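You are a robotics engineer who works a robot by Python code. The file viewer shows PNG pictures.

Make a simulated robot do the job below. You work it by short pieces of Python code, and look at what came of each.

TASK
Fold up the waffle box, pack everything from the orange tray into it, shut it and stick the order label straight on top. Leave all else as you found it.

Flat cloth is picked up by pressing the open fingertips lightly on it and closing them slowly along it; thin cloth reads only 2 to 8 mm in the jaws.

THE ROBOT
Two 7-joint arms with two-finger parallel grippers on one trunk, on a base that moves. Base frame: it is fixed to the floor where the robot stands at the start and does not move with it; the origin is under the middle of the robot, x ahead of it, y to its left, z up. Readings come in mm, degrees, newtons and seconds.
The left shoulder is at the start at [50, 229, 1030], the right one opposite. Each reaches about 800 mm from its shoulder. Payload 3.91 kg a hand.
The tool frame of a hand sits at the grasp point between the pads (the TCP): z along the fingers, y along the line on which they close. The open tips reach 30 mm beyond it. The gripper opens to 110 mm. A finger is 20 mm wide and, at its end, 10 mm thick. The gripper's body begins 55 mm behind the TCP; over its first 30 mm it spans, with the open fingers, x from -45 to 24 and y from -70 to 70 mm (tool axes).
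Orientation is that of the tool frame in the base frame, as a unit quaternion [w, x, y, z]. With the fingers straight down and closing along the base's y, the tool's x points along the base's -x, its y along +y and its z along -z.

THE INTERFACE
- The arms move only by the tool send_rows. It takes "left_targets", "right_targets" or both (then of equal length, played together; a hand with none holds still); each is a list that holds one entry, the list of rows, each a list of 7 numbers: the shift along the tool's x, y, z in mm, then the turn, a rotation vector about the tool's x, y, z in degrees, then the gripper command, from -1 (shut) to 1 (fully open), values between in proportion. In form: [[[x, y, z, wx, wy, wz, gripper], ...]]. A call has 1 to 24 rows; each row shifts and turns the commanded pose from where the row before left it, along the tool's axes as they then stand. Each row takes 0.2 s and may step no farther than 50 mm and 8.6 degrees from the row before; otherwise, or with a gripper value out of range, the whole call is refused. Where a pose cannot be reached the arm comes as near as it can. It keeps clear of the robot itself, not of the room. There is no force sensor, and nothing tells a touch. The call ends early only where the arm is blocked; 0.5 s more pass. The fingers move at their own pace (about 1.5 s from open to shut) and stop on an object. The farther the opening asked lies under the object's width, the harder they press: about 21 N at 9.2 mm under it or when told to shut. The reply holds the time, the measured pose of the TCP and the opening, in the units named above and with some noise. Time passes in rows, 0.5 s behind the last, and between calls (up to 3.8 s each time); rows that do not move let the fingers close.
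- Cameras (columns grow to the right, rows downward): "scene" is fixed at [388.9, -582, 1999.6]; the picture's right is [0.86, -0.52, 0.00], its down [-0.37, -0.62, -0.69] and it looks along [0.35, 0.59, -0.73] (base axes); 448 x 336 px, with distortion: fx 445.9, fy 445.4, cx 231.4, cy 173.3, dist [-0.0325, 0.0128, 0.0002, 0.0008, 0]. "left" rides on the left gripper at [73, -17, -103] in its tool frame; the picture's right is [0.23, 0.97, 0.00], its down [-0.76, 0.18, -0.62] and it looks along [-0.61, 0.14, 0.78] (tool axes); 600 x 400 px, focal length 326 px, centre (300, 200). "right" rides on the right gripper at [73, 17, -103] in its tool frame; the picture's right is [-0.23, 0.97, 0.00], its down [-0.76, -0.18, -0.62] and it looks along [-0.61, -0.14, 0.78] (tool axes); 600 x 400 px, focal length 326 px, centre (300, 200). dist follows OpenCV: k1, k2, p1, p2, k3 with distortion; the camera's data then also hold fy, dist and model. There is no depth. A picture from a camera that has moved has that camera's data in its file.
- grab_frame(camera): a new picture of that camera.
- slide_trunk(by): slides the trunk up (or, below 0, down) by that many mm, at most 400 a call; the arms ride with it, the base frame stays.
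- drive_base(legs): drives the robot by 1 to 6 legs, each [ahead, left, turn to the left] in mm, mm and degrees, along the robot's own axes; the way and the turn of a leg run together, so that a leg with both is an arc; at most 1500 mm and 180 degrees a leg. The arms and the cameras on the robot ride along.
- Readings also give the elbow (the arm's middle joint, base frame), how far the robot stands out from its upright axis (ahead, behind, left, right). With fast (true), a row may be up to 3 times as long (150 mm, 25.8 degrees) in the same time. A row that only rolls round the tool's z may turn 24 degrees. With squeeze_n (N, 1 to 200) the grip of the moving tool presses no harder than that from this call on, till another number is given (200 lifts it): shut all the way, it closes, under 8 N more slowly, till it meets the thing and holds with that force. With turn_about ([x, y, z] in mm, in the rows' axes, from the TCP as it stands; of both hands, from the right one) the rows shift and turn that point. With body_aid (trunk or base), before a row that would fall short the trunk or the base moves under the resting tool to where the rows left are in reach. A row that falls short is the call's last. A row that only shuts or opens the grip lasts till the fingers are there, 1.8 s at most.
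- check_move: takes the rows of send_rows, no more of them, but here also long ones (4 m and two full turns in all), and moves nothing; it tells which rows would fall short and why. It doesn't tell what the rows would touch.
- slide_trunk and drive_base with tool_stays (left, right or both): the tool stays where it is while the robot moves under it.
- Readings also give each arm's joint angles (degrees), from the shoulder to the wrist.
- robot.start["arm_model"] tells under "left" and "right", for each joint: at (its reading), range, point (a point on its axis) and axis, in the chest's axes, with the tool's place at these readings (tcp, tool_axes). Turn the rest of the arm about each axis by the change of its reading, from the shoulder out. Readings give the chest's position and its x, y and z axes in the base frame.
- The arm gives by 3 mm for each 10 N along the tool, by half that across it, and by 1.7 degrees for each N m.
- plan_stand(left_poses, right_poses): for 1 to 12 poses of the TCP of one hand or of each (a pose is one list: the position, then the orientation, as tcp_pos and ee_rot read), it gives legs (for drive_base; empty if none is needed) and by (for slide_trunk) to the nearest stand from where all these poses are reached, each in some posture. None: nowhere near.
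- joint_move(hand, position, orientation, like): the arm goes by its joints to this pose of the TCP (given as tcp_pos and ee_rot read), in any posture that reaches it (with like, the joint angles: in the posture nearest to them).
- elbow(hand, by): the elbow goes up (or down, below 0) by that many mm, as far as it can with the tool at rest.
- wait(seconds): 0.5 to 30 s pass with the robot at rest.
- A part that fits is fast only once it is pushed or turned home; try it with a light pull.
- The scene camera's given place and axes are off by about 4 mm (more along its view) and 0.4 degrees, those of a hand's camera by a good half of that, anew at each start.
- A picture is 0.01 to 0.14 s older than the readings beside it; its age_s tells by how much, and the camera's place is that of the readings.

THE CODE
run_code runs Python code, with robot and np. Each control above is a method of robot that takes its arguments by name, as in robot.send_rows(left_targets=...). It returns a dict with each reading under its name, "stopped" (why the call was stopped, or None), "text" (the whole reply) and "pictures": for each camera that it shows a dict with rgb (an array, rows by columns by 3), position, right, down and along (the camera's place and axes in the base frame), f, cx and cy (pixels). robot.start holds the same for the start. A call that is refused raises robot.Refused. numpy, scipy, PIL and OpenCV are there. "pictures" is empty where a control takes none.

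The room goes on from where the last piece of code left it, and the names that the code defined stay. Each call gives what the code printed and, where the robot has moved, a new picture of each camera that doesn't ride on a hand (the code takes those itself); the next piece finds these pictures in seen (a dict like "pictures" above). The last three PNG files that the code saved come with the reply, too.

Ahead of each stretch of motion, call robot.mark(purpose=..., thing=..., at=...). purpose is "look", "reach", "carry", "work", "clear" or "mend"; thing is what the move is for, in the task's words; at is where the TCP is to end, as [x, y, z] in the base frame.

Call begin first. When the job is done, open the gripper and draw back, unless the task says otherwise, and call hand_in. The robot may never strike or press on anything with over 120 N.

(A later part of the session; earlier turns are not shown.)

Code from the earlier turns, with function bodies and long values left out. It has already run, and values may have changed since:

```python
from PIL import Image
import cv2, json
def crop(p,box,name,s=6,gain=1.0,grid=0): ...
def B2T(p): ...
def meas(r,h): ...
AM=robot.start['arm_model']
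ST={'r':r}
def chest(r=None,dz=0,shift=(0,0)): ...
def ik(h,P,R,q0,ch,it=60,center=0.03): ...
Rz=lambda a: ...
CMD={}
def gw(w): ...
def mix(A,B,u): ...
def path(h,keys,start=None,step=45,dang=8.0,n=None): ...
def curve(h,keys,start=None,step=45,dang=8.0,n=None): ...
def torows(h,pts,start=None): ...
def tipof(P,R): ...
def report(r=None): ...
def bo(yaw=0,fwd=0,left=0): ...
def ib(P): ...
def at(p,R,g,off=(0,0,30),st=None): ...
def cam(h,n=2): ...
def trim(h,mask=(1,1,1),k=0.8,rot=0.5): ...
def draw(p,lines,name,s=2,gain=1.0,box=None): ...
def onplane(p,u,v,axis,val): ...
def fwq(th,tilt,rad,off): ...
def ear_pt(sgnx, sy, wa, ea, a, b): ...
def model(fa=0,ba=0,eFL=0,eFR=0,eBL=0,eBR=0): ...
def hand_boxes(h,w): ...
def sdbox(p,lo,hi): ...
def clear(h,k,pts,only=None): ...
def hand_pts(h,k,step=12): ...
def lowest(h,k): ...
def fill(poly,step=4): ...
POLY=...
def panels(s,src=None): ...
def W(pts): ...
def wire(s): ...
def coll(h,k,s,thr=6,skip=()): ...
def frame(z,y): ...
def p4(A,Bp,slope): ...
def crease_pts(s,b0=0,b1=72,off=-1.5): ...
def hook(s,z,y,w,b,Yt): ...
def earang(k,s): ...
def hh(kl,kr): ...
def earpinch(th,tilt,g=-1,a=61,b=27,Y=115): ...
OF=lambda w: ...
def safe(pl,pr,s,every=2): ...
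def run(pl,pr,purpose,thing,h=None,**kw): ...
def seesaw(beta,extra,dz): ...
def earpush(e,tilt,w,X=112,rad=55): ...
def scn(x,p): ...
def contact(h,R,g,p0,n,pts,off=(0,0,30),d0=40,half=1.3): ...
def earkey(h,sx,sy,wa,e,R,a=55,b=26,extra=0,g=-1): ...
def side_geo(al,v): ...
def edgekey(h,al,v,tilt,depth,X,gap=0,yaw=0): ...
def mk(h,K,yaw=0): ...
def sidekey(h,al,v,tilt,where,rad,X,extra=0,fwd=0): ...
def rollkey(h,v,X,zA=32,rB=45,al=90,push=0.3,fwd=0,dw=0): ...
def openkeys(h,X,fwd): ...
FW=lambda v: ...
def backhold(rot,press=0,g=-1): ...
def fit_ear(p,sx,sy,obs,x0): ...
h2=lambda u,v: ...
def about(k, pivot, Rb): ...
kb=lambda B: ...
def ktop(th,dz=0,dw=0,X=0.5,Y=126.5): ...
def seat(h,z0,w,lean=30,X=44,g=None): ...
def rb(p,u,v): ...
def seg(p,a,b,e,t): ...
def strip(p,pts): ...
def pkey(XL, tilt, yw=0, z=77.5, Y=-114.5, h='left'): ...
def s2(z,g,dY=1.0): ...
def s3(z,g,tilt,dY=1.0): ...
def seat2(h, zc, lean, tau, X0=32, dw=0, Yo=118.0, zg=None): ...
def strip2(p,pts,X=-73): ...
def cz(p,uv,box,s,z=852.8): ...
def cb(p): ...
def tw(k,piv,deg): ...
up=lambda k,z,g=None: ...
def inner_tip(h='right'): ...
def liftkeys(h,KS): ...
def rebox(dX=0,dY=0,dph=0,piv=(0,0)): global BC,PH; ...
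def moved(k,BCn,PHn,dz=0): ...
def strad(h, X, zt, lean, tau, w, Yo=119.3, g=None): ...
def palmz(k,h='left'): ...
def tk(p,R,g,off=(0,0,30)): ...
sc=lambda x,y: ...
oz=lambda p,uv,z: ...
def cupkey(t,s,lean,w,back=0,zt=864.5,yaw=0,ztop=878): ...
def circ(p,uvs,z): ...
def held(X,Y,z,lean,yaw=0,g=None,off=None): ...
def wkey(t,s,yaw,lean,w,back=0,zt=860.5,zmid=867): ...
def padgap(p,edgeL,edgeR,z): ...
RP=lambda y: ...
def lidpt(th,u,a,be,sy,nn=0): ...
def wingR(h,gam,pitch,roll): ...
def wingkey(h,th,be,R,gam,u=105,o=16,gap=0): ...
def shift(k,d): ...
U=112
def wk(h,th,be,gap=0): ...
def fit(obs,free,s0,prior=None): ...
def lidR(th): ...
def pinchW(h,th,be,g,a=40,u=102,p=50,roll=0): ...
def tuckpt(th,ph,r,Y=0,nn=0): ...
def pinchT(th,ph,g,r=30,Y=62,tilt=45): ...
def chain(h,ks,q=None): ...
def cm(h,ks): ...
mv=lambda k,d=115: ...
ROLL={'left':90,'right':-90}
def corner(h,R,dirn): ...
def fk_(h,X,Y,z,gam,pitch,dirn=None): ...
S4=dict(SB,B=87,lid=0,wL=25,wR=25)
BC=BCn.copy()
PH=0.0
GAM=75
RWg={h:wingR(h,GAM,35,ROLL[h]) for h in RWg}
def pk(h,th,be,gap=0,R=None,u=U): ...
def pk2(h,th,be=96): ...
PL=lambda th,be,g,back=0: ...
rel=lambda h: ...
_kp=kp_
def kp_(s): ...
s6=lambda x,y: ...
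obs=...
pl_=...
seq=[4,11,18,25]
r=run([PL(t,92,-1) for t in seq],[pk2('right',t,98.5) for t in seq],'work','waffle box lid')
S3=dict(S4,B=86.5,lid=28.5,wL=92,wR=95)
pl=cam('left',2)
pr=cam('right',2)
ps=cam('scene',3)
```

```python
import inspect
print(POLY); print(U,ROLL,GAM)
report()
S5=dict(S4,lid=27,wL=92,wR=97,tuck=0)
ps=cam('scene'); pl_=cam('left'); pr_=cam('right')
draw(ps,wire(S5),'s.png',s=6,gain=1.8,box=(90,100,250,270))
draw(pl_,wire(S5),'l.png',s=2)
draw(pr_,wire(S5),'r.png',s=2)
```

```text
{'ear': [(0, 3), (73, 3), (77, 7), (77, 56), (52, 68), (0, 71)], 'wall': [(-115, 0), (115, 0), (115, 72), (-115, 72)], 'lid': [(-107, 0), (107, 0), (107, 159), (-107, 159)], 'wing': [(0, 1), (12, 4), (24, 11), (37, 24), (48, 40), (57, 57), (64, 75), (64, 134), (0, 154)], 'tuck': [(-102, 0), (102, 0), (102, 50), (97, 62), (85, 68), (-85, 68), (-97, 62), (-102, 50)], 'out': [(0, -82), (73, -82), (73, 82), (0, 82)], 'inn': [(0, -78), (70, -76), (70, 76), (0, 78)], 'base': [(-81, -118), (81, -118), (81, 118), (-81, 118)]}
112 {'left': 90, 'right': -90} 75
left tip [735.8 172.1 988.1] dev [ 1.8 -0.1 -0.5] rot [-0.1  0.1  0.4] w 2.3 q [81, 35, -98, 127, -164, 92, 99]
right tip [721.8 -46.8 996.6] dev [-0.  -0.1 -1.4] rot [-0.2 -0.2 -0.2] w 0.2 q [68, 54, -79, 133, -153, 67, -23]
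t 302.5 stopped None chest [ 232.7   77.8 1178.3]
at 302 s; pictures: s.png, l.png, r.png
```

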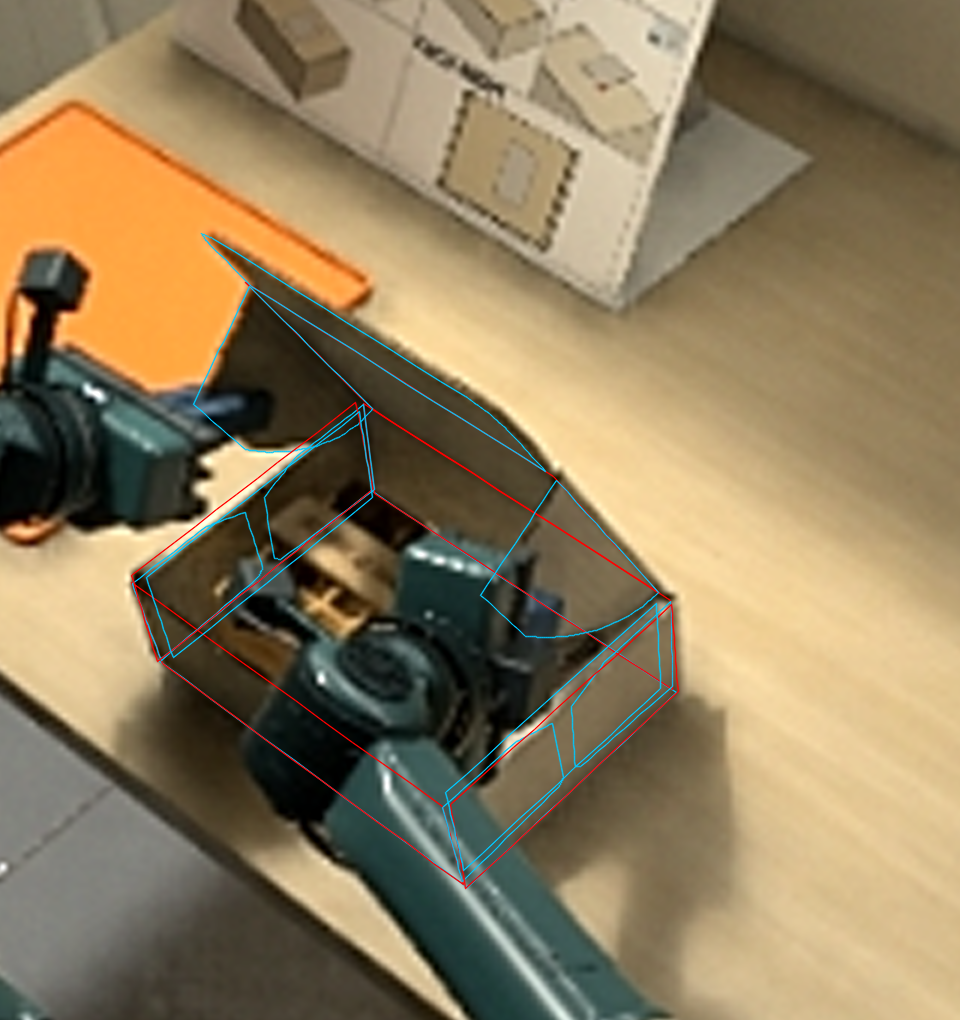

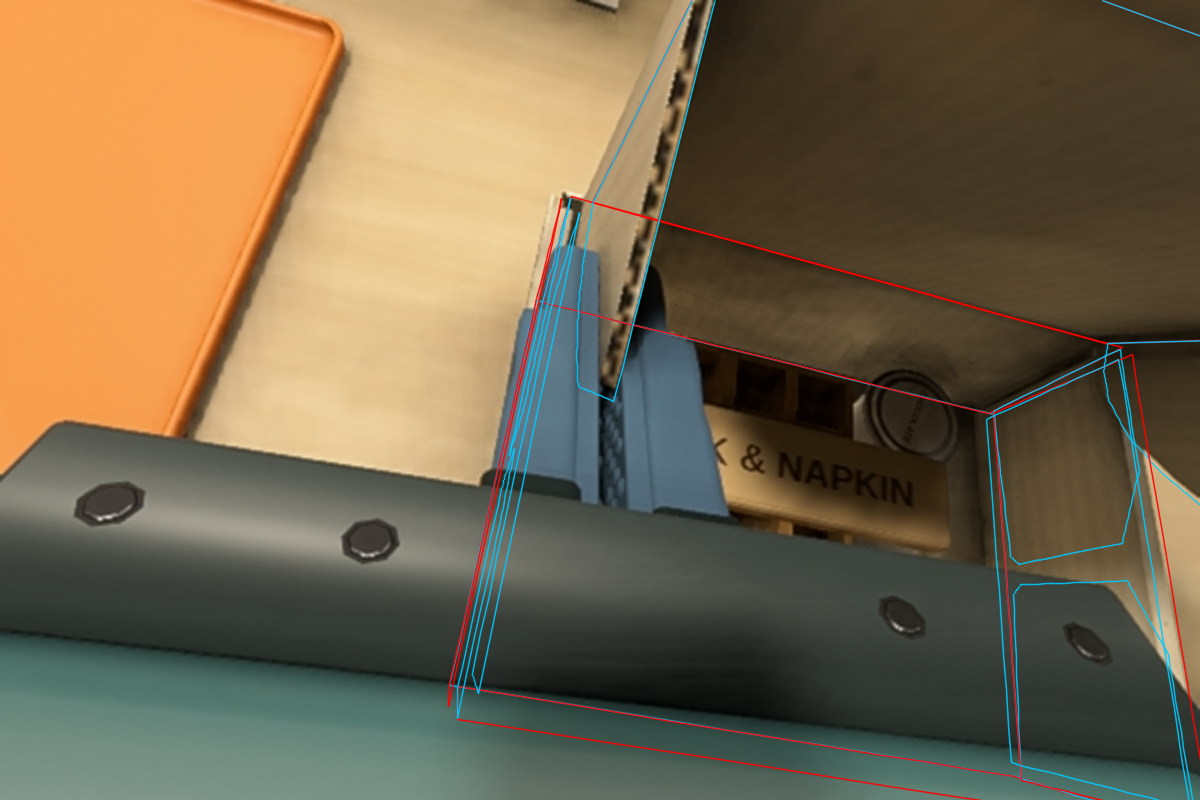

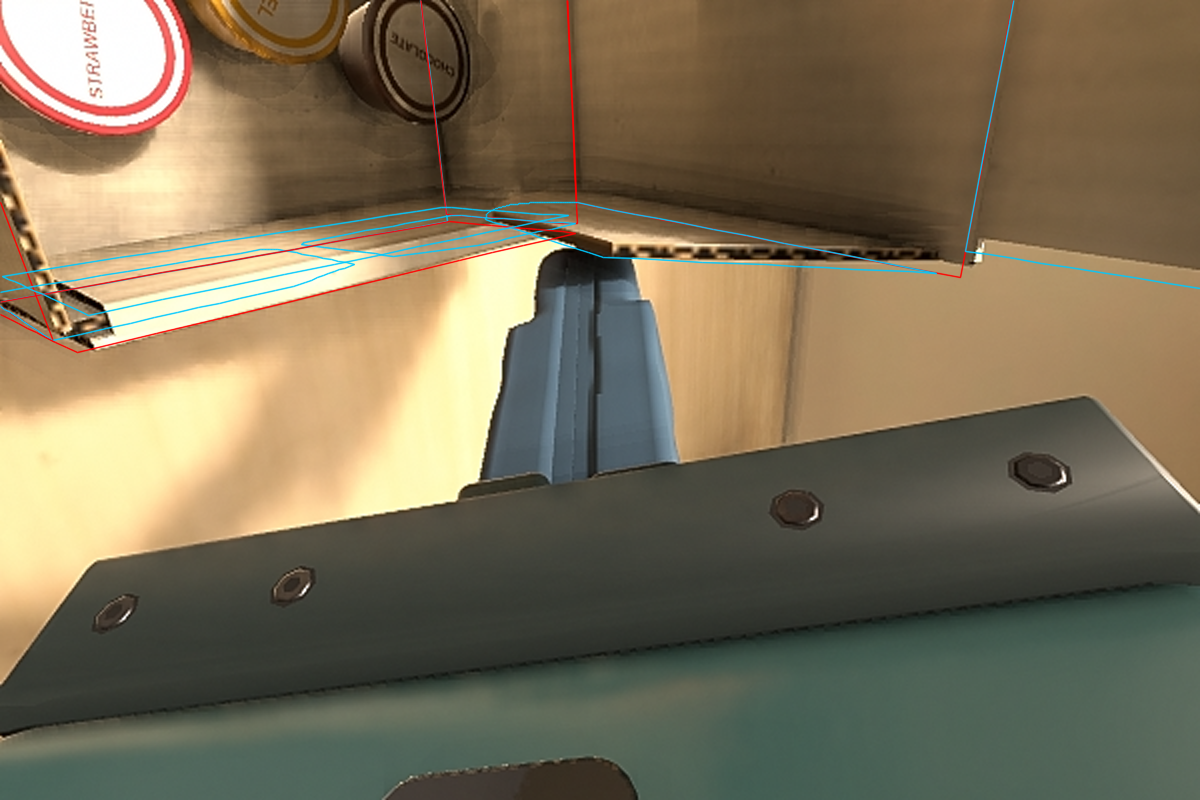

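```python
def pk3(th,be=98.5,dn=0):
    P,R,g=pk2('right',th,be); t=np.radians(th); return (P+dn*np.array([np.cos(t),0,np.sin(t)]),R,g)
ths=[28,31,34,37,40,42]
pl=[PL(t,92,-1) for t in ths]; pr=[pk3(t,98.5,min(3,(t-25)*0.5)) for t in ths]
print(robot.check_move(left_targets=[torows('left',pl)],right_targets=[torows('right',pr)])['text'])
for t,a,b in zip(ths,pl,pr):
    s=dict(S4,lid=t+2,wL=92,wR=97,tuck=0)
    print(t,coll('left',a,s,8,skip=('wL',)),coll('right',b,s,10,skip=('wR',)),hh(a,b))
chain('left',pl); chain('right',pr)
cm('left',[PL(t,92,-1) for t in (30,35,40,45,48)])
cm('left',[PL(t,92,-1) for t in (30,35,40,42)]+[PL(42,92,-1,back=b) for b in (20,40,70,100)])
```

```text
every row is in reach
28 {} {} 89.1
31 {} {} 91.1
34 {} {} 93.3
37 {} {} 95.6
40 {} {} 98.0
42 {} {'tuck': {'body': 6.7}} 99.7
left [  5. 106. 135.] [  96.   30. -117.  128. -162.   89.  115.] 0.0 2.0
left [  2. 106. 130.] [  99.   26. -124.  129. -164.   91.  122.] 2.2 0.0
left [ -1. 106. 126.] [ 104.   21. -131.  129. -164.   92.  131.] 6.9 0.0
left [ -4. 106. 121.] [ 106.   15. -138.  128. -164.   94.  140.] 8.8 0.0
left [ -6. 106. 116.] [ 108.    9. -143.  128. -164.   97.  147.] 8.7 0.0
left [ -8. 106. 113.] [ 108.    5. -146.  127. -164.   99.  152.] 7.9 0.0
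right [  -7. -113.  144.] [  65.   54.  -76.  134. -154.   67.  -25.] 0.0 10.0
right [ -10. -113.  140.] [  62.   54.  -74.  134. -154.   67.  -26.] 0.0 10.0
right [ -13. -113.  135.] [  59.   54.  -71.  134. -155.   67.  -27.] 0.0 9.0
right [ -17. -113.  130.] [  55.   54.  -69.  135. -156.   66.  -29.] 0.0 8.0
right [ -20. -113.  124.] [  52.   54.  -67.  135. -157.   66.  -31.] 0.0 7.0
right [ -22. -113.  121.] [  49.   54.  -64.  135. -158.   66.  -32.] 0.0 6.0
left left hand would fall short: row 4, 5 (row 4: joint 3, 5 at its end (1 is at the shoulder); short by 7.0 mm and 3.0 degrees; another posture of the arm reaches the last pose; with body_aid the robot looks for a place from which the rows are in reach)
left every row is in reach
at 302 s; pictures: scene
```

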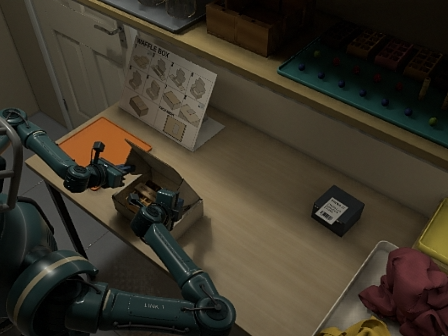

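```python
print(AM['left']['range'],AM['right']['range'])
r=ST['r']; print({k:(B2T(v).round(0) if 'elbow' in k else None) for k,v in r.items() if 'elbow' in k}); print(r['text'])
for dz in (0,-40,-80,-120,-160):
    q=np.array(r['left_joint angles']); out=[]
    k=PL(25,92,-1)
    for d in np.linspace(0,dz,5): q,e,m=ik('left',k[0],k[1],q,chest(dz=d),30)
    print('dz',dz,q.round(0),round(e,1))
    for t in (28,31,34,37,40,42,45,48):
        k=PL(t,92,-1); q,e,m=ik('left',k[0],k[1],q,chest(dz=dz),30); 
        if t in(34,42,48): print('   ',t,q.round(0),round(e,1),m.min().round(0))
```

```text
[[-66.0, 170.0], [-23.0, 147.0], [-147.0, 147.0], [2.0, 144.0], [-164.0, 164.0], [-115.0, 115.0], [-172.0, 172.0]] [[-66.0, 170.0], [-23.0, 147.0], [-147.0, 147.0], [2.0, 144.0], [-164.0, 164.0], [-115.0, 115.0], [-172.0, 172.0]]
{'left_elbow': array([ 547.,  467., 1133.]), 'right_elbow': array([ 464., -392., 1108.])}
time_s: 302.5
left_tcp_pos: [606.6, 406.5, 1003.1]
left_ee_rot: [-0.09, 0.849, 0.173, 0.491]
left_width: 2.3
left_joint angles: [80.6, 34.8, -97.7, 127.4, -163.6, 92.2, 98.8]
left_elbow: [351.5, 627.4, 1132.8]
right_tcp_pos: [674.2, 190.6, 1013.7]
right_ee_rot: [0.201, 0.381, 0.8, 0.417]
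right_width: 0.2
right_joint angles: [68.1, 54.2, -78.9, 133.3, -153.3, 66.9, -22.7]
right_elbow: [571.1, -207.2, 1108.3]
left joints allow a turn about the tool's z of: [320.0, -70.0]
right joints allow a turn about the tool's z of: [240.0, -200.0]
trunk travel left (down, up): [-400.0, 103.0]
robot x, y, heading: [195.7, 148.2, 20.0]
stands out: [507.0, 295.0, 450.0, 532.0]
chest position: [191.4, 153.6, 1178.3]
chest axes: [[0.9402, 0.3407, -0.0001], [-0.3407, 0.9402, 0.0001], [0.0001, -0.0001, 1.0]]
dz 0 [  97.   31. -115.  128. -157.   87.  113.] 0.0
    34 [ 104.   21. -131.  129. -164.   92.  131.] 6.9 0.0
    42 [ 108.    5. -146.  127. -164.   99.  152.] 7.9 0.0
    48 [ 105.   -1. -147.  124. -164.  106.  158.] 17.9 0.0
dz -40 [ 103.   32. -111.  129. -150.   87.  110.] 0.0
    34 [ 103.   27. -122.  132. -163.   93.  122.] 0.0 1.0
    42 [ 111.   12. -139.  131. -164.   98.  143.] 6.4 0.0
    48 [ 111.    2. -147.  129. -164.  104.  155.] 2.3 0.0
dz -80 [ 108.   33. -108.  130. -143.   87.  107.] 0.0
    34 [ 108.   29. -117.  134. -157.   92.  118.] 0.0 7.0
    42 [ 112.   20. -130.  134. -164.   98.  132.] 2.3 0.0
    48 [ 115.    9. -141.  133. -164.  103.  147.] 4.4 0.0
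dz -120 [ 114.   34. -105.  129. -135.   86.  104.] 0.0
    34 [ 113.   31. -113.  134. -150.   91.  114.] 0.0 10.0
    42 [ 114.   25. -123.  136. -161.   97.  125.] 0.0 3.0
    48 [ 117.   17. -134.  136. -164.  102.  137.] 2.1 0.0
dz -160 [ 119.   34. -102.  128. -128.   85.  100.] 0.0
    34 [ 118.   33. -108.  134. -142.   90.  110.] 0.0 10.0
    42 [ 118.   29. -117.  137. -154.   95.  120.] 0.0 7.0
    48 [ 119.   23. -125.  138. -162.  100.  129.] 0.0 2.0
at 302 s; pictures: none, as the robot has not moved
```

```python
ths=[27.5,30,32.5,35,37,39,41]
pl=[PL(t,92,-1) for t in ths]; pr=[pk3(t,98.5,min(3,(t-25)*0.5)) for t in ths]
r=run(pl,pr,'work','waffle box lid')
S5=dict(S4,lid=43,wL=92,wR=97,tuck=0)
ps=cam('scene'); pl_=cam('left'); pr_=cam('right')
draw(ps,wire(S5),'s.png',s=6,gain=1.8,box=(90,100,250,270))
draw(pl_,wire(S5),'l.png',s=2)
draw(pr_,wire(S5),'r.png',s=2)
```

```text
["left joints allow a turn about the tool's z of: [320.0, -20.0]", "right joints allow a turn about the tool's z of: [250.0, -180.0]"]
left tip [719.9 172.  965.1] dev [ 1.  -0.3  0. ] rot [ 0.3 -0.2  0.2] w 2.5 q [109, 4, -147, 127, -164, 97, 153]
right tip [704.9 -46.2 972.5] dev [-0.1  0.6 -0.1] rot [-0.2  0.  -0.3] w 0.2 q [64, 56, -81, 135, -158, 64, -22]
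t 304.2 stopped None chest [ 232.   77. 1180.]
at 304 s; pictures: scene, s.png, l.png, r.png
```

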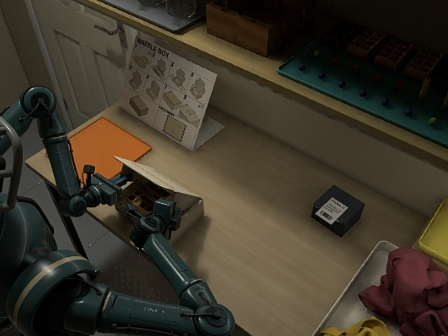

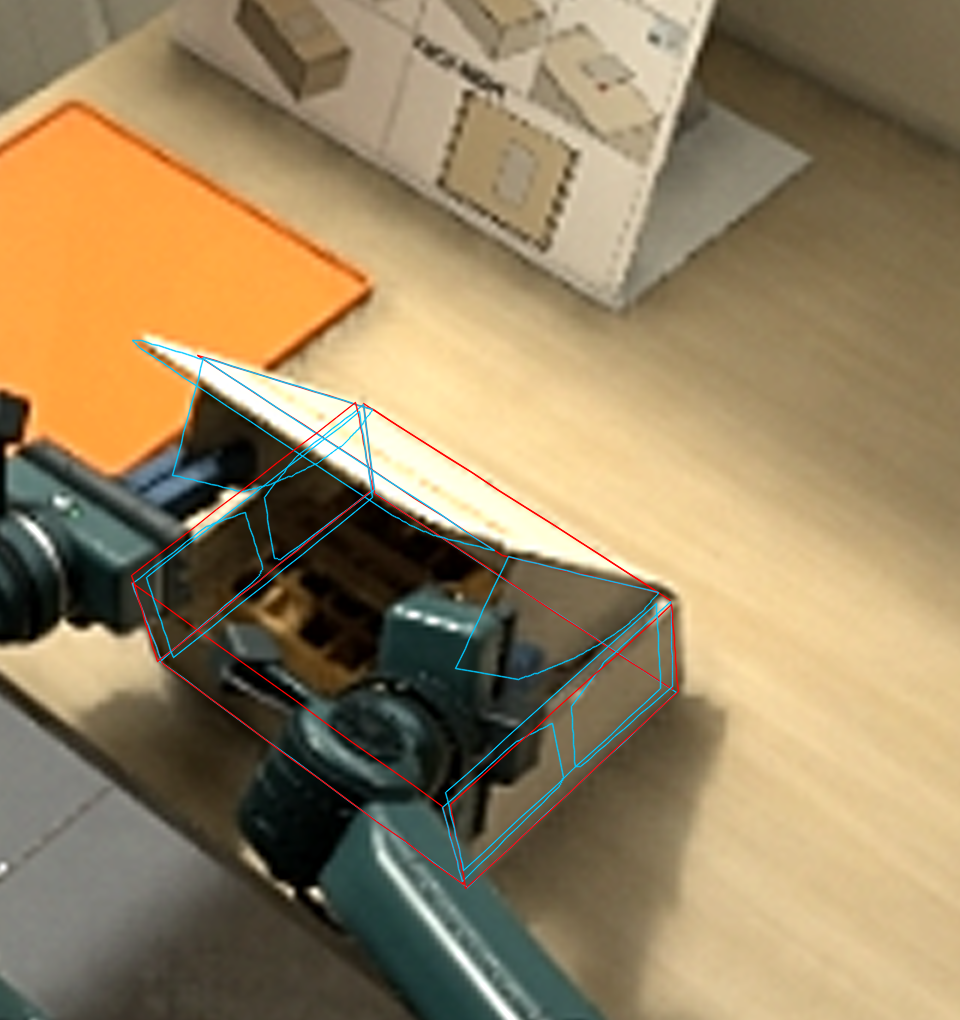

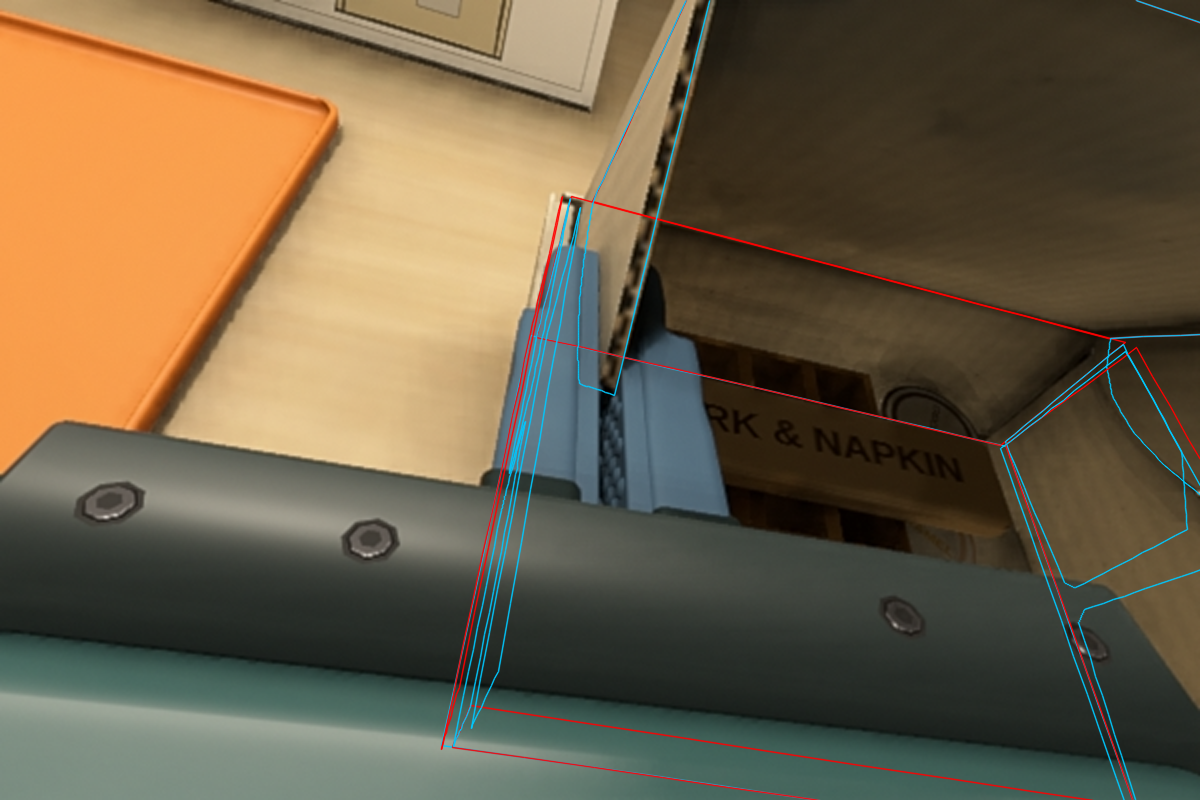

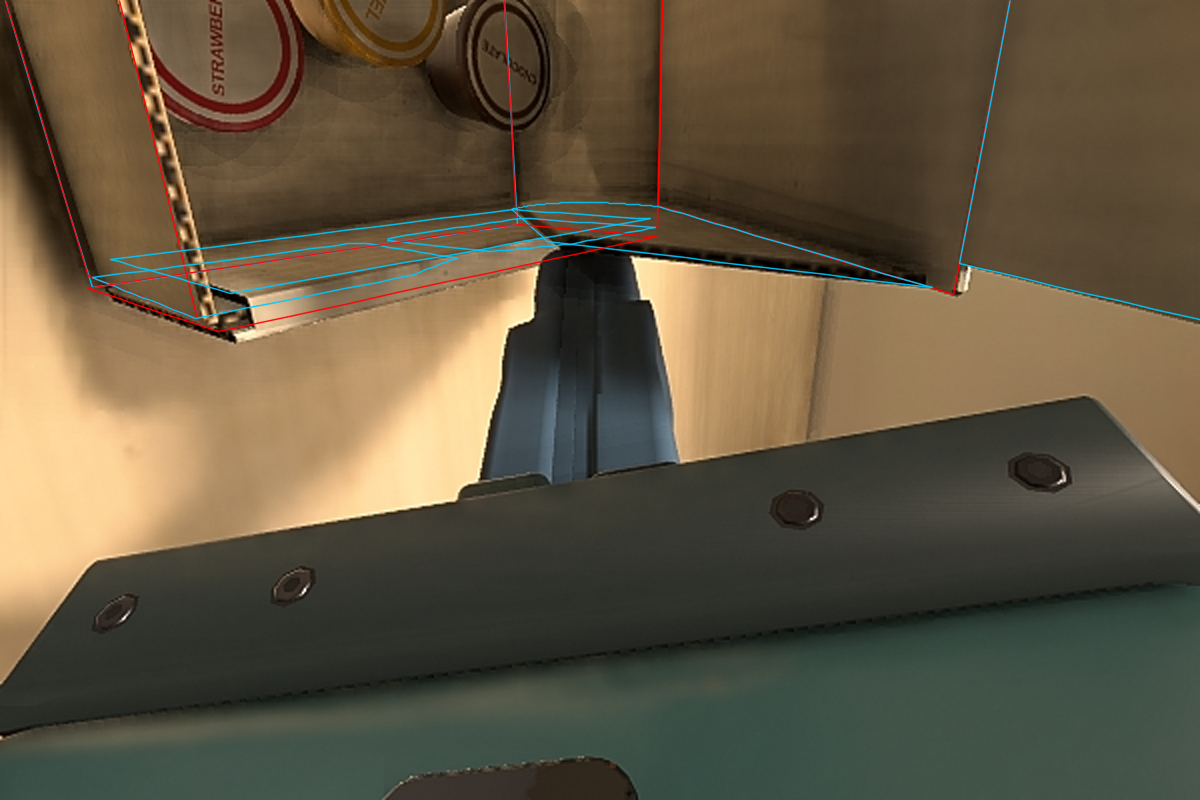

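```python
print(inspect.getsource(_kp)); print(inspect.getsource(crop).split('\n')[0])
def gam_(p,box,name,s,g=0.6):
    a=(255*(p['rgb']/255.)**g).astype(np.uint8); crop(a,box,name,s) if False else None
    x0,y0,x1,y1=box; c=cv2.resize(a[y0:y1,x0:x1],None,fx=s,fy=s,interpolation=cv2.INTER_CUBIC); Image.fromarray(c).save(name)
gam_(pr_,(20,40,520,200),'r.png',3); gam_(pl_,(240,60,600,320),'l.png',3,0.5); gam_(ps,(100,140,220,260),'s.png',8,0.6)
```

```text
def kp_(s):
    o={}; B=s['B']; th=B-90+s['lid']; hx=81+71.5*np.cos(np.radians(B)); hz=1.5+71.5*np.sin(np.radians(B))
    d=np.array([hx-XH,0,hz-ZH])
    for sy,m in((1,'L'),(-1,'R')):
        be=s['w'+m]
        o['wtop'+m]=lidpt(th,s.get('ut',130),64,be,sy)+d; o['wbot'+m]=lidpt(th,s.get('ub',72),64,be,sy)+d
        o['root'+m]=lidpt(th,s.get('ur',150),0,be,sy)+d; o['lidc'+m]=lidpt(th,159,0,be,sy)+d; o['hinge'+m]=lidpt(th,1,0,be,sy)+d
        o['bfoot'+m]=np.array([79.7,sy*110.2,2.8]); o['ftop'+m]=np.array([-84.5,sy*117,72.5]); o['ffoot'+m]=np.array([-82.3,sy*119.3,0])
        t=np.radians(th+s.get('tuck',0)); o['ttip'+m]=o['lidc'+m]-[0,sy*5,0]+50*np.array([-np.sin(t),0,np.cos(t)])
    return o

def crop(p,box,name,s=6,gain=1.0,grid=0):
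at 304 s; pictures: r.png, l.png, s.png
```

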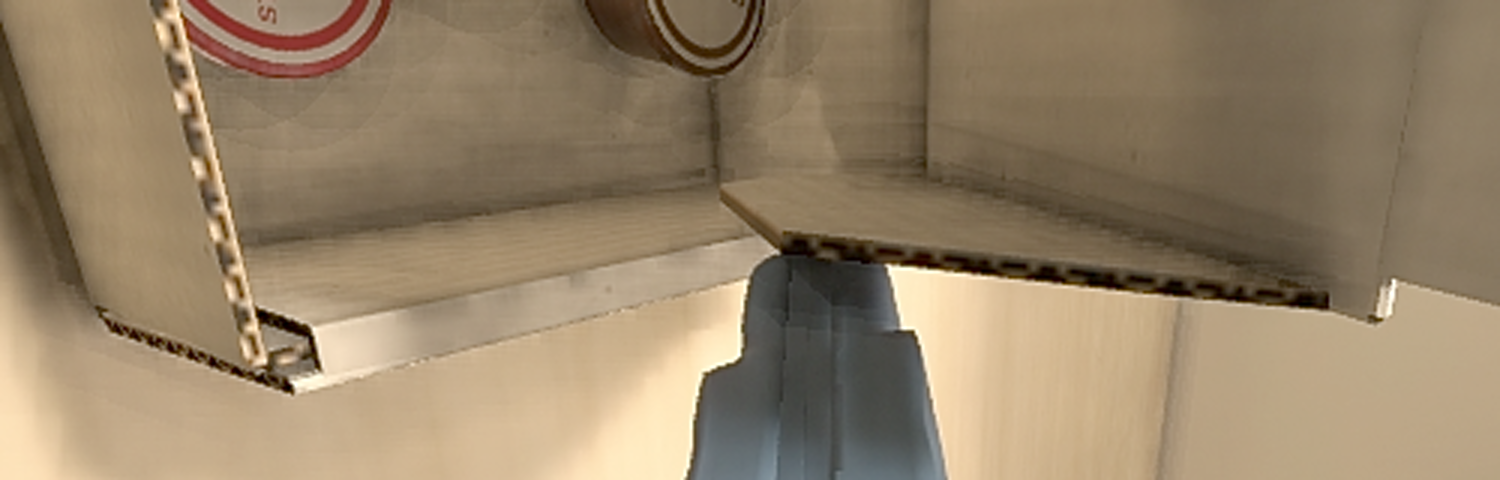

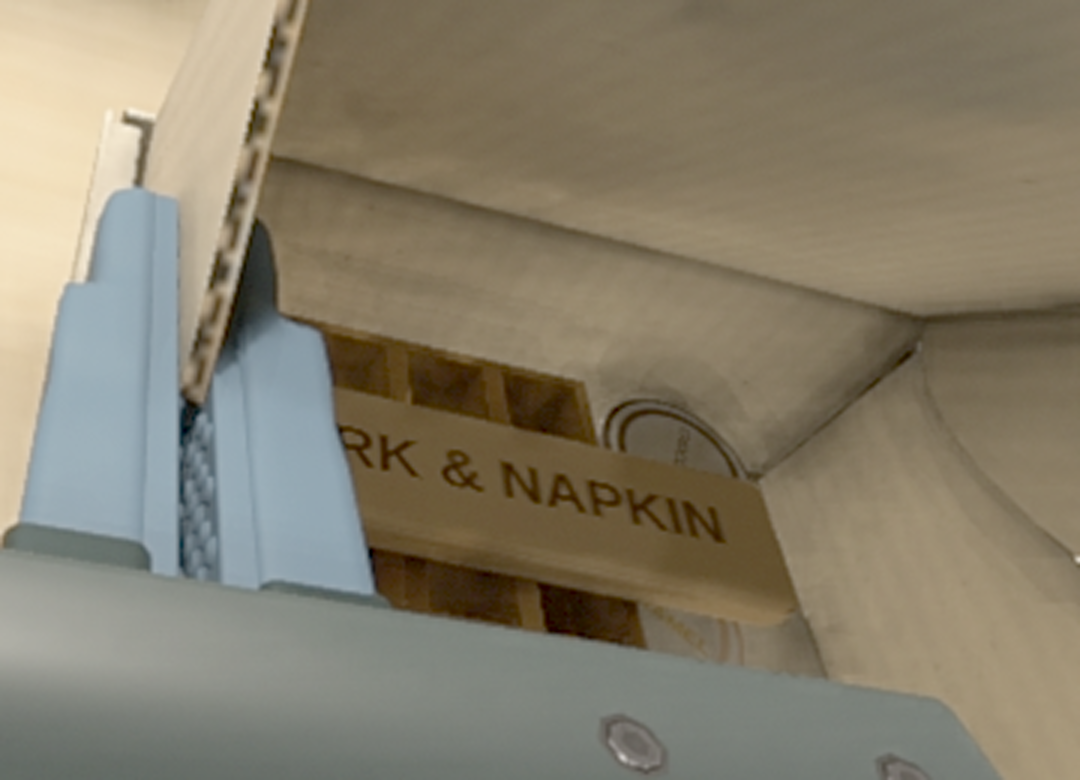

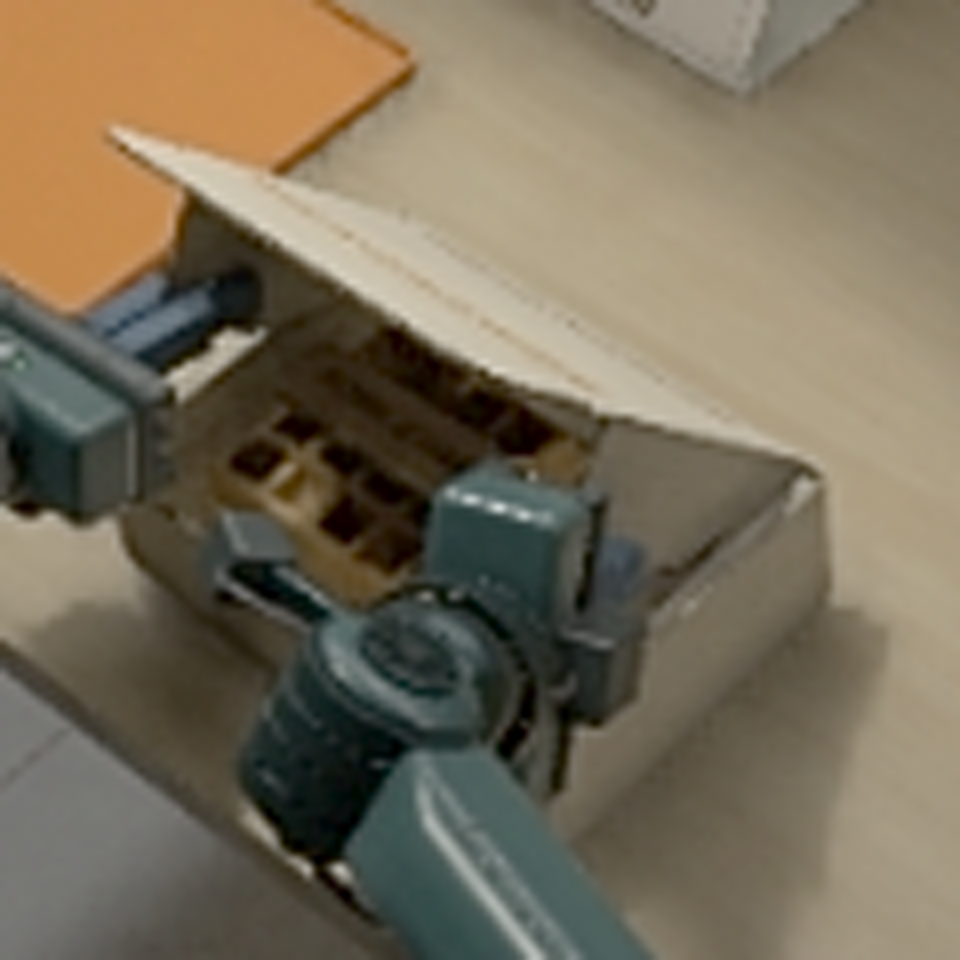

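```python
c3=lambda x,y,o,s=3:(o[0]+(x+.5)/s-.5,o[1]+(y+.5)/s-.5)
oR=(20,40);oL=(240,60);oS=(100,140)
obs=[(pr_,'bfootR',c3(718,180,oR),1),(pr_,'hingeR',c3(932,168,oR),.5),(pr_,'lidcR',c3(1380,318,oR),1),(pr_,'wtopR',c3(785,243,oR),1),(pr_,'wbotR',c3(722,192,oR),1),(pr_,'ftopR',c3(255,362,oR),1),(pr_,'ffootR',c3(100,310,oR),1),
(pl_,'hingeR',c3(920,320,oL),.7),(pl_,'bfootR',c3(757,478,oL),1),(pl_,'wbotL',c3(192,398,oL),1),
(ps,'ttipL',c3(108,133,oS,8),1),(ps,'lidcR',c3(600,412,oS,8),1)]
Sf=fit(obs,['dX','dY','ph','lid','wL','wR','tuck'],dict(S5,dX=0,dY=0,ph=0),prior={'tuck':(0,.3)})
K=kp_(Sf); print(K['lidcR'],K['hingeR'])
for n,uv in(('front top mid',c3(200,180,oR)),('front top mid2',c3(163,10,oR))): print(n,onplane(pr_,*uv,2,73))
```

```text
{'dX': 1.6, 'dY': 1.6, 'ph': 1.0, 'lid': 42.4, 'wL': 100.1, 'wR': 95.3, 'tuck': 0.8}
[('bfootR', [1.1, -0.5]), ('hingeR', [0.5, 2.6]), ('lidcR', [1.7, -5.4]), ('wtopR', [-2.0, -0.2]), ('wbotR', [-0.7, 0.2]), ('ftopR', [3.8, 0.8]), ('ffootR', [-2.7, 1.2]), ('hingeR', [2.9, -1.2]), ('bfootR', [1.1, -1.1]), ('wbotL', [0.0, -0.2]), ('ttipL', [-0.0, -0.3]), ('lidcR', [-0.5, -0.3])]
[ -16.2702775  -107.          195.69254711] [  84.1067234  -107.           73.67427925]
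front top mid [-83.8 -92.6  73. ]
front top mid2 [-83.3 -73.5  73. ]
at 304 s; pictures: none, as the robot has not moved
```

```python
BC=BC+np.array([1.5,1.5,0]); YV=0
def lido(th,rl,Y=0,nn=0.3): return lidpt(th,159-rl,-nn,90,1)*[1,0,1]+[0,Y,0]
def Vk(th,ph,rt,rl,gap=0,Y=None):
    Y=YV if Y is None else Y
    A=tuckpt(th,ph,rt,Y,0.3); B=lido(th,rl,Y,0.3+gap); w=np.linalg.norm(B-A); fwd=np.degrees(np.arctan2(B[2]-A[2],B[0]-A[0]))
    return at((A+B)/2,bo(-90,fwd),gw(w),(0,0,30))
def desc(k): 
    Rb=Rz(-PH)@k[1]; return (ib(tipof(k[0],k[1])).round(1).tolist(),'fwd',round(float(np.degrees(np.arctan2(Rb[0,2],-Rb[2,2]))),1),'w',round((k[2]+1)*55,1))
TH0=39.5
for a in [(TH0,90,45,52,1.5),(TH0,90,48,50,1.5),(50,106,45,52),(60,107,45,52),(69,106,45,52)]: print(a,desc(Vk(*a)))
kV=Vk(TH0,90,45,52,1.5); wV=(kV[2]+1)*55; gV=kV[2]
def Fk(ph,fwd,r,gap=0):
    R=bo(-90,fwd); d=np.radians(TH0+ph-90-fwd)
    return at(tuckpt(TH0,ph,r,YV,0.3+gap+5*abs(np.sin(d))),R,gV,(0,-wV/2-5,30))
fold=[Fk(0,0,48,10),Fk(0,0,48,0),Fk(15,-1,48),Fk(30,-2,48),Fk(45,-3,48),Fk(60,-5,48),Fk(75,-7,48.5),kV]
for k in fold: print(desc(k))
k0=(*CMD['right'],-1); print(desc(k0))
R0=k0[1]; R1=fold[0][1]
ap=[shift(k0,[-10,-30,12]),at([-50,-165,200],mix(R0,R1,.35),gV),at([-35,-130,275],mix(R0,R1,.8),gV),at([-5,-50,285],R1,gV),at([0,-5,262],R1,gV),fold[0]]
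pa=curve('right',ap,step=42,dang=7.5)
Sx=dict(S4,lid=TH0+3,wL=95,wR=95,tuck=0)
kl=(*meas(ST['r'],'left'),gw(2.5))
print(len(pa))
for i,k in enumerate(pa): print(i,desc(k),coll('right',k,Sx,15),hh(kl,k))
for ph in (0,30,50,60,70,80,90,95,100): print(ph,coll('left',kl,dict(Sx,tuck=ph),15,skip=('wL',)))
print(hh(kl,kV)); chain('right',ap+fold[1:])
```

```text
(39.5, 90, 45, 52, 1.5) ([-16.4, 0.0, 162.0], 'fwd', -8.7, 'w', 70.2)
(39.5, 90, 48, 50, 1.5) ([-18.2, 0.0, 161.8], 'fwd', -5.8, 'w', 70.8)
(50, 106, 45, 52) ([-26.1, 0.0, 138.1], 'fwd', 7.6, 'w', 59.1)
(60, 107, 45, 52) ([-35.3, 0.0, 117.7], 'fwd', 18.0, 'w', 58.5)
(69, 106, 45, 52) ([-41.2, 0.0, 98.4], 'fwd', 26.6, 'w', 59.1)
([4.3, 0.0, 241.7], 'fwd', 0.0, 'w', 70.2)
([-3.4, 0.0, 235.4], 'fwd', 0.0, 'w', 70.2)
([-13.3, 0.0, 225.4], 'fwd', -1.0, 'w', 70.2)
([-20.4, 0.0, 212.9], 'fwd', -2.0, 'w', 70.2)
([-23.8, 0.0, 198.7], 'fwd', -3.0, 'w', 70.2)
([-23.8, 0.0, 185.8], 'fwd', -5.0, 'w', 70.2)
([-21.7, 0.0, 173.3], 'fwd', -7.0, 'w', 70.2)
([-16.4, 0.0, 162.0], 'fwd', -8.7, 'w', 70.2)
([-22.4, -114.7, 122.6], 'fwd', 53.1, 'w', 0)
11
0 ([-34.0, -147.2, 137.8], 'fwd', 51.8, 'w', 70.2) {} 135.0
1 ([-42.0, -157.6, 160.2], 'fwd', 45.0, 'w', 70.2) {} 151.9
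2 ([-48.0, -163.6, 186.7], 'fwd', 38.3, 'w', 70.2) {} 172.2
3 ([-50.6, -164.7, 210.7], 'fwd', 31.6, 'w', 70.2) {} 189.8
4 ([-48.3, -158.7, 236.4], 'fwd', 24.9, 'w', 70.2) {} 194.5
5 ([-42.6, -146.9, 259.8], 'fwd', 18.1, 'w', 70.2) {} 192.1
6 ([-35.5, -131.2, 274.4], 'fwd', 11.3, 'w', 70.2) {} 187.3
7 ([-19.9, -97.9, 281.6], 'fwd', 5.7, 'w', 70.2) {} 169.5
8 ([-6.6, -59.7, 284.8], 'fwd', 1.3, 'w', 70.2) {} 152.0
9 ([-2.1, -20.0, 275.4], 'fwd', 0.0, 'w', 70.2) {} 128.1
10 ([4.3, 0.0, 241.7], 'fwd', 0.0, 'w', 70.2) {'tuck': {'f-': 10.3}} 94.5
0 {}
30 {}
50 {}
60 {}
70 {'tuck': {'body': 13.6}}
80 {'tuck': {'body': 7.2}}
90 {'tuck': {'f+': 11.6, 'body': 14.6}}
95 {'tuck': {'f+': 8.3}}
100 {'tuck': {'f+': 5.4, 'f-': 13.3}}
32.2
right [ -32. -145.  135.] [  55.   63.  -69.  138. -154.   61.  -29.] 0.0 6.0
right [ -50. -165.  200.] [  87.   60.  -76.  133. -113.   79.  -30.] 0.0 11.0
right [ -35. -130.  275.] [118.  38. -96. 103. -75.  90. -30.] 0.0 25.0
right [ -5. -50. 285.] [ 119.   17. -102.   76.  -62.   94.  -33.] 0.0 21.0
right [  0.  -5. 262.] [ 116.    9. -102.   71.  -63.   92.  -31.] 0.0 23.0
right [  4.   0. 242.] [ 114.    9. -101.   71.  -66.   91.  -30.] 0.0 24.0
right [ -3.   0. 235.] [ 113.   10. -101.   74.  -66.   90.  -28.] 0.0 25.0
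right [-13.   0. 225.] [ 112.   11. -101.   77.  -66.   89.  -27.] 0.0 26.0
right [-20.   0. 213.] [ 111.   11. -101.   79.  -66.   89.  -26.] 0.0 26.0
right [-24.   0. 199.] [ 109.   11. -101.   79.  -67.   88.  -25.] 0.0 27.0
right [-24.   0. 186.] [ 108.   11. -102.   78.  -67.   88.  -26.] 0.0 27.0
right [-22.   0. 173.] [ 106.   10. -102.   76.  -67.   89.  -28.] 0.0 26.0
right [-16.   0. 162.] [ 104.    9. -102.   72.  -67.   89.  -29.] 0.0 26.0
at 304 s; pictures: none, as the robot has not moved
```

```python
pa[0]=(pa[0][0],pa[0][1],-1)
pa=pa[:-1]+path('right',[fold[0]],start=pa[-2],step=25)
r=run(None,pa,'reach','tuck flap of the waffle box lid')
def look3(S,gain=1.0):
    global ps,pl_,pr_
    ps=cam('scene'); pl_=cam('left'); pr_=cam('right')
    draw(ps,wire(S),'s.png',s=6,gain=1.8,box=(90,100,250,270)); draw(pl_,wire(S),'l.png',s=2,gain=gain); draw(pr_,wire(S),'r.png',s=2,gain=gain)
look3(Sx)
```

```text
["right joints allow a turn about the tool's z of: [220.0, -140.0]"]
left tip [719.5 171.7 964.8] dev [ 0.6 -0.5 -0.4] rot [ 0.1 -0.5  0.2] w 2.3 q [109, 4, -147, 127, -164, 98, 153]
right tip [ 730.7   68.4 1092.3] dev [-1.   0.5  0.6] rot [-0.2  0.  -0.1] w 69.8 q [106, 10, -89, 72, -76, 98, -27]
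t 307.2 stopped None chest [ 233.3   77.8 1179.6]
at 307 s; pictures: scene, s.png, l.png, r.png
```

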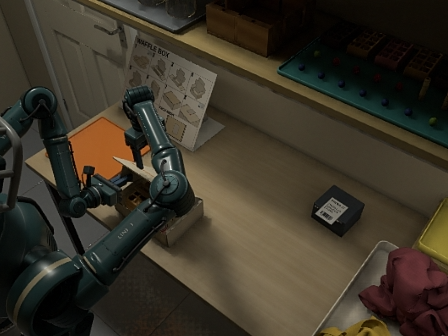

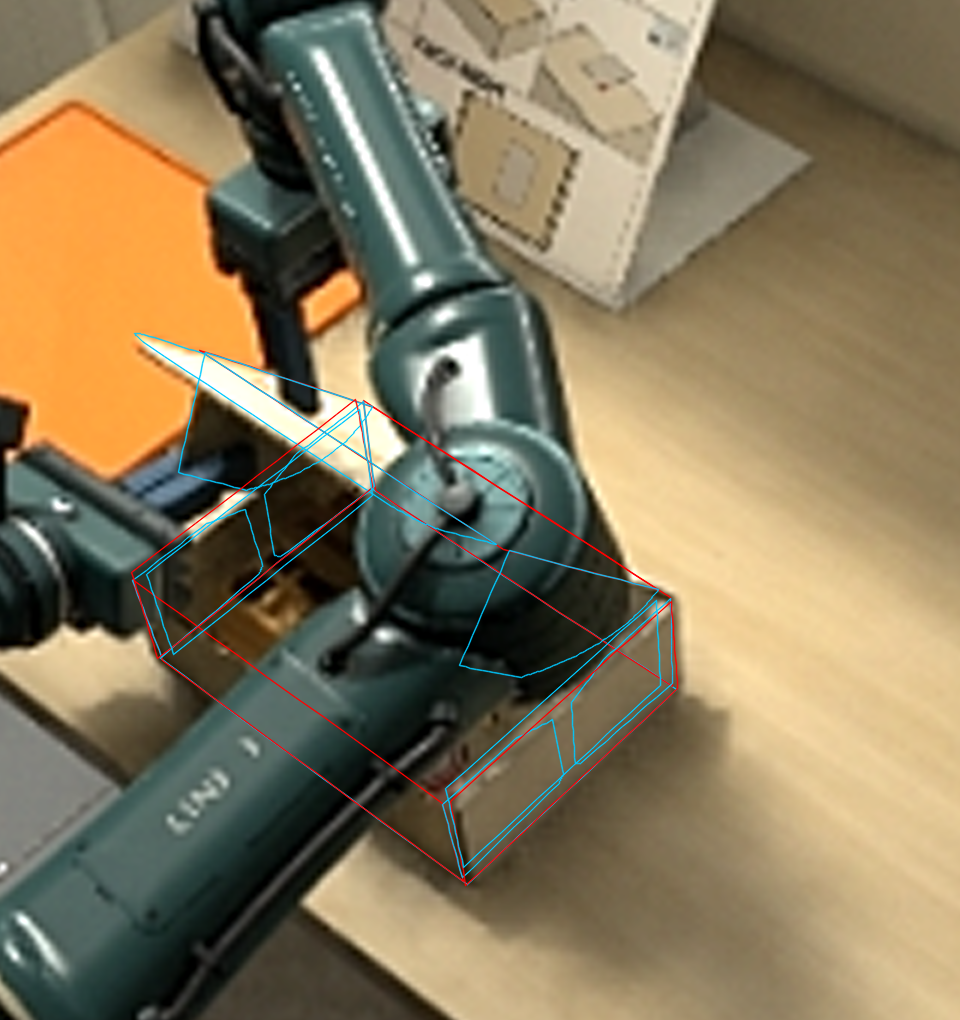

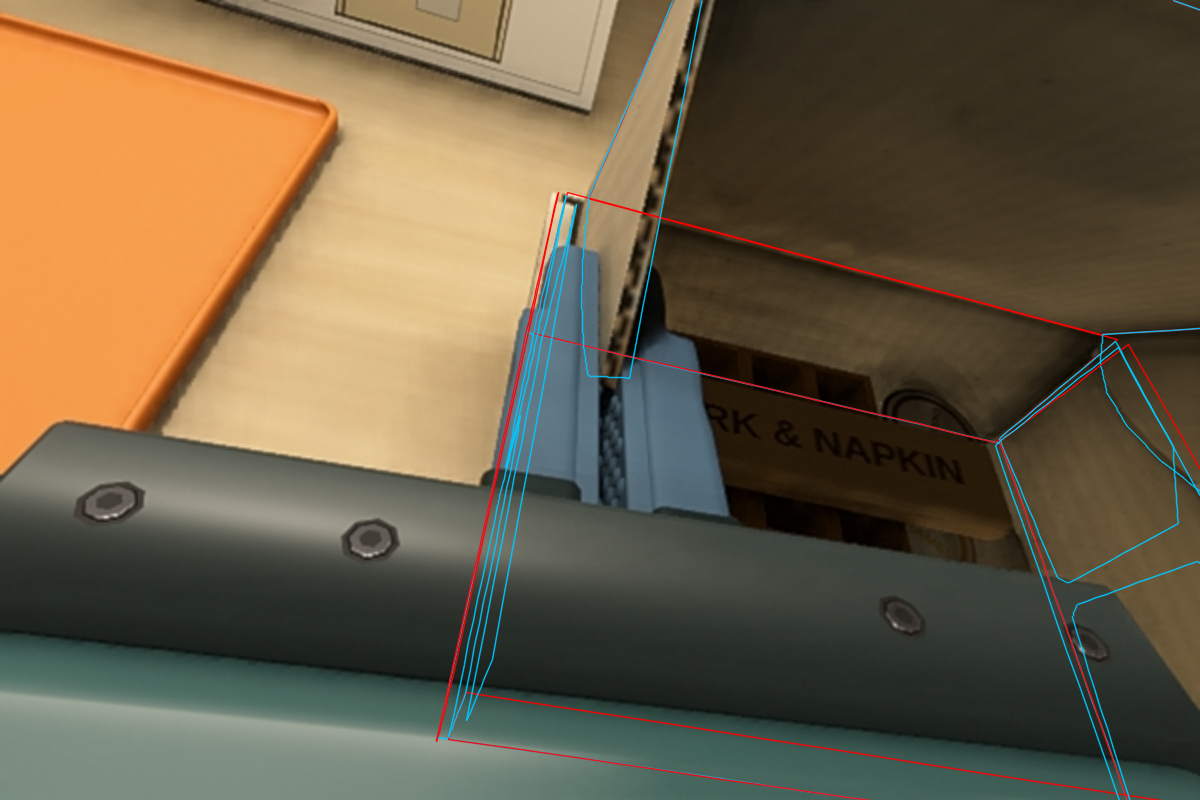

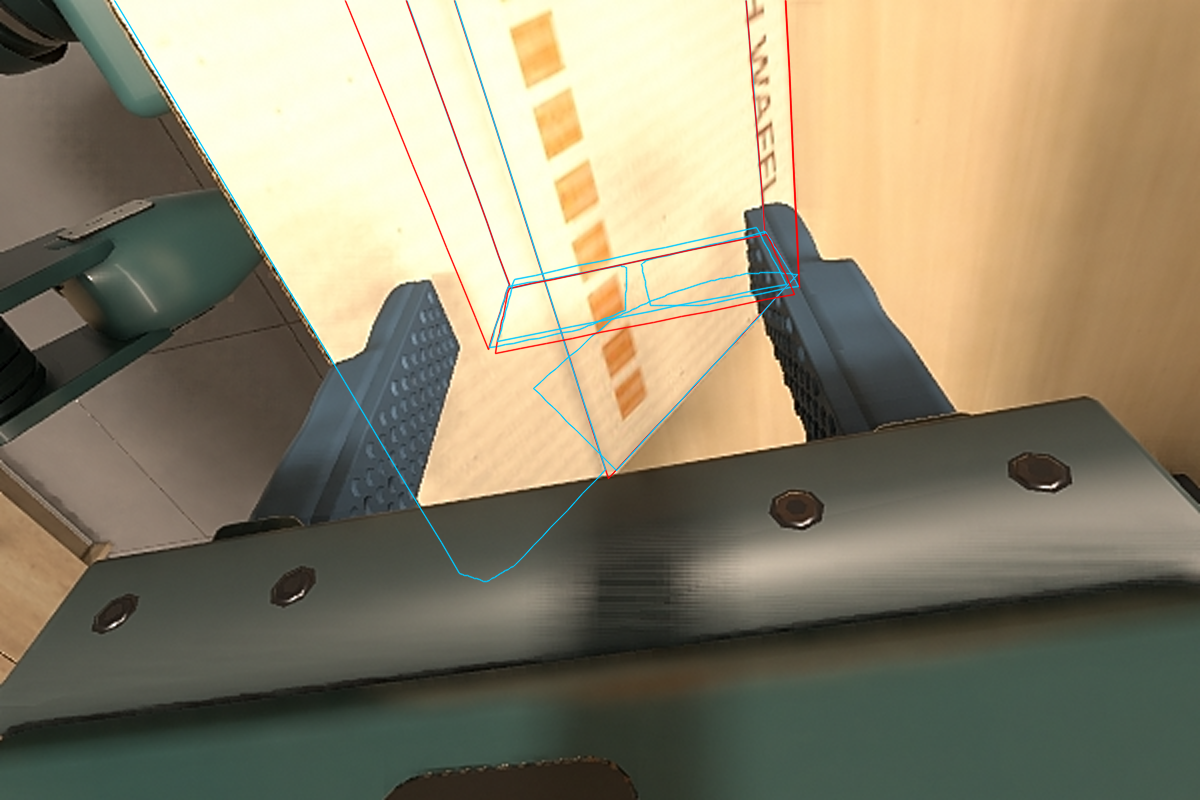

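```python
pf=path('right',fold[1:],step=9)
r=run(None,pf,'work','tuck flap of the waffle box lid')
Sx=dict(Sx,tuck=90,wL=92,wR=89); look3(Sx)
```

```text
["right joints allow a turn about the tool's z of: [220.0, -140.0]"]
left tip [718.9 172.2 964.1] dev [-0.  0. -1.] rot [ 0.2 -0.3  0.2] w 2.3 q [109, 4, -146, 127, -164, 97, 153]
right tip [ 708.3   67.2 1014. ] dev [-2.7 -0.9  1.9] rot [ 0.2  0.1 -0. ] w 70.4 q [98, 10, -92, 73, -74, 96, -27]
t 310.4 stopped None chest [ 233.1   77.9 1179.6]
at 310 s; pictures: scene, s.png, l.png, r.png
```

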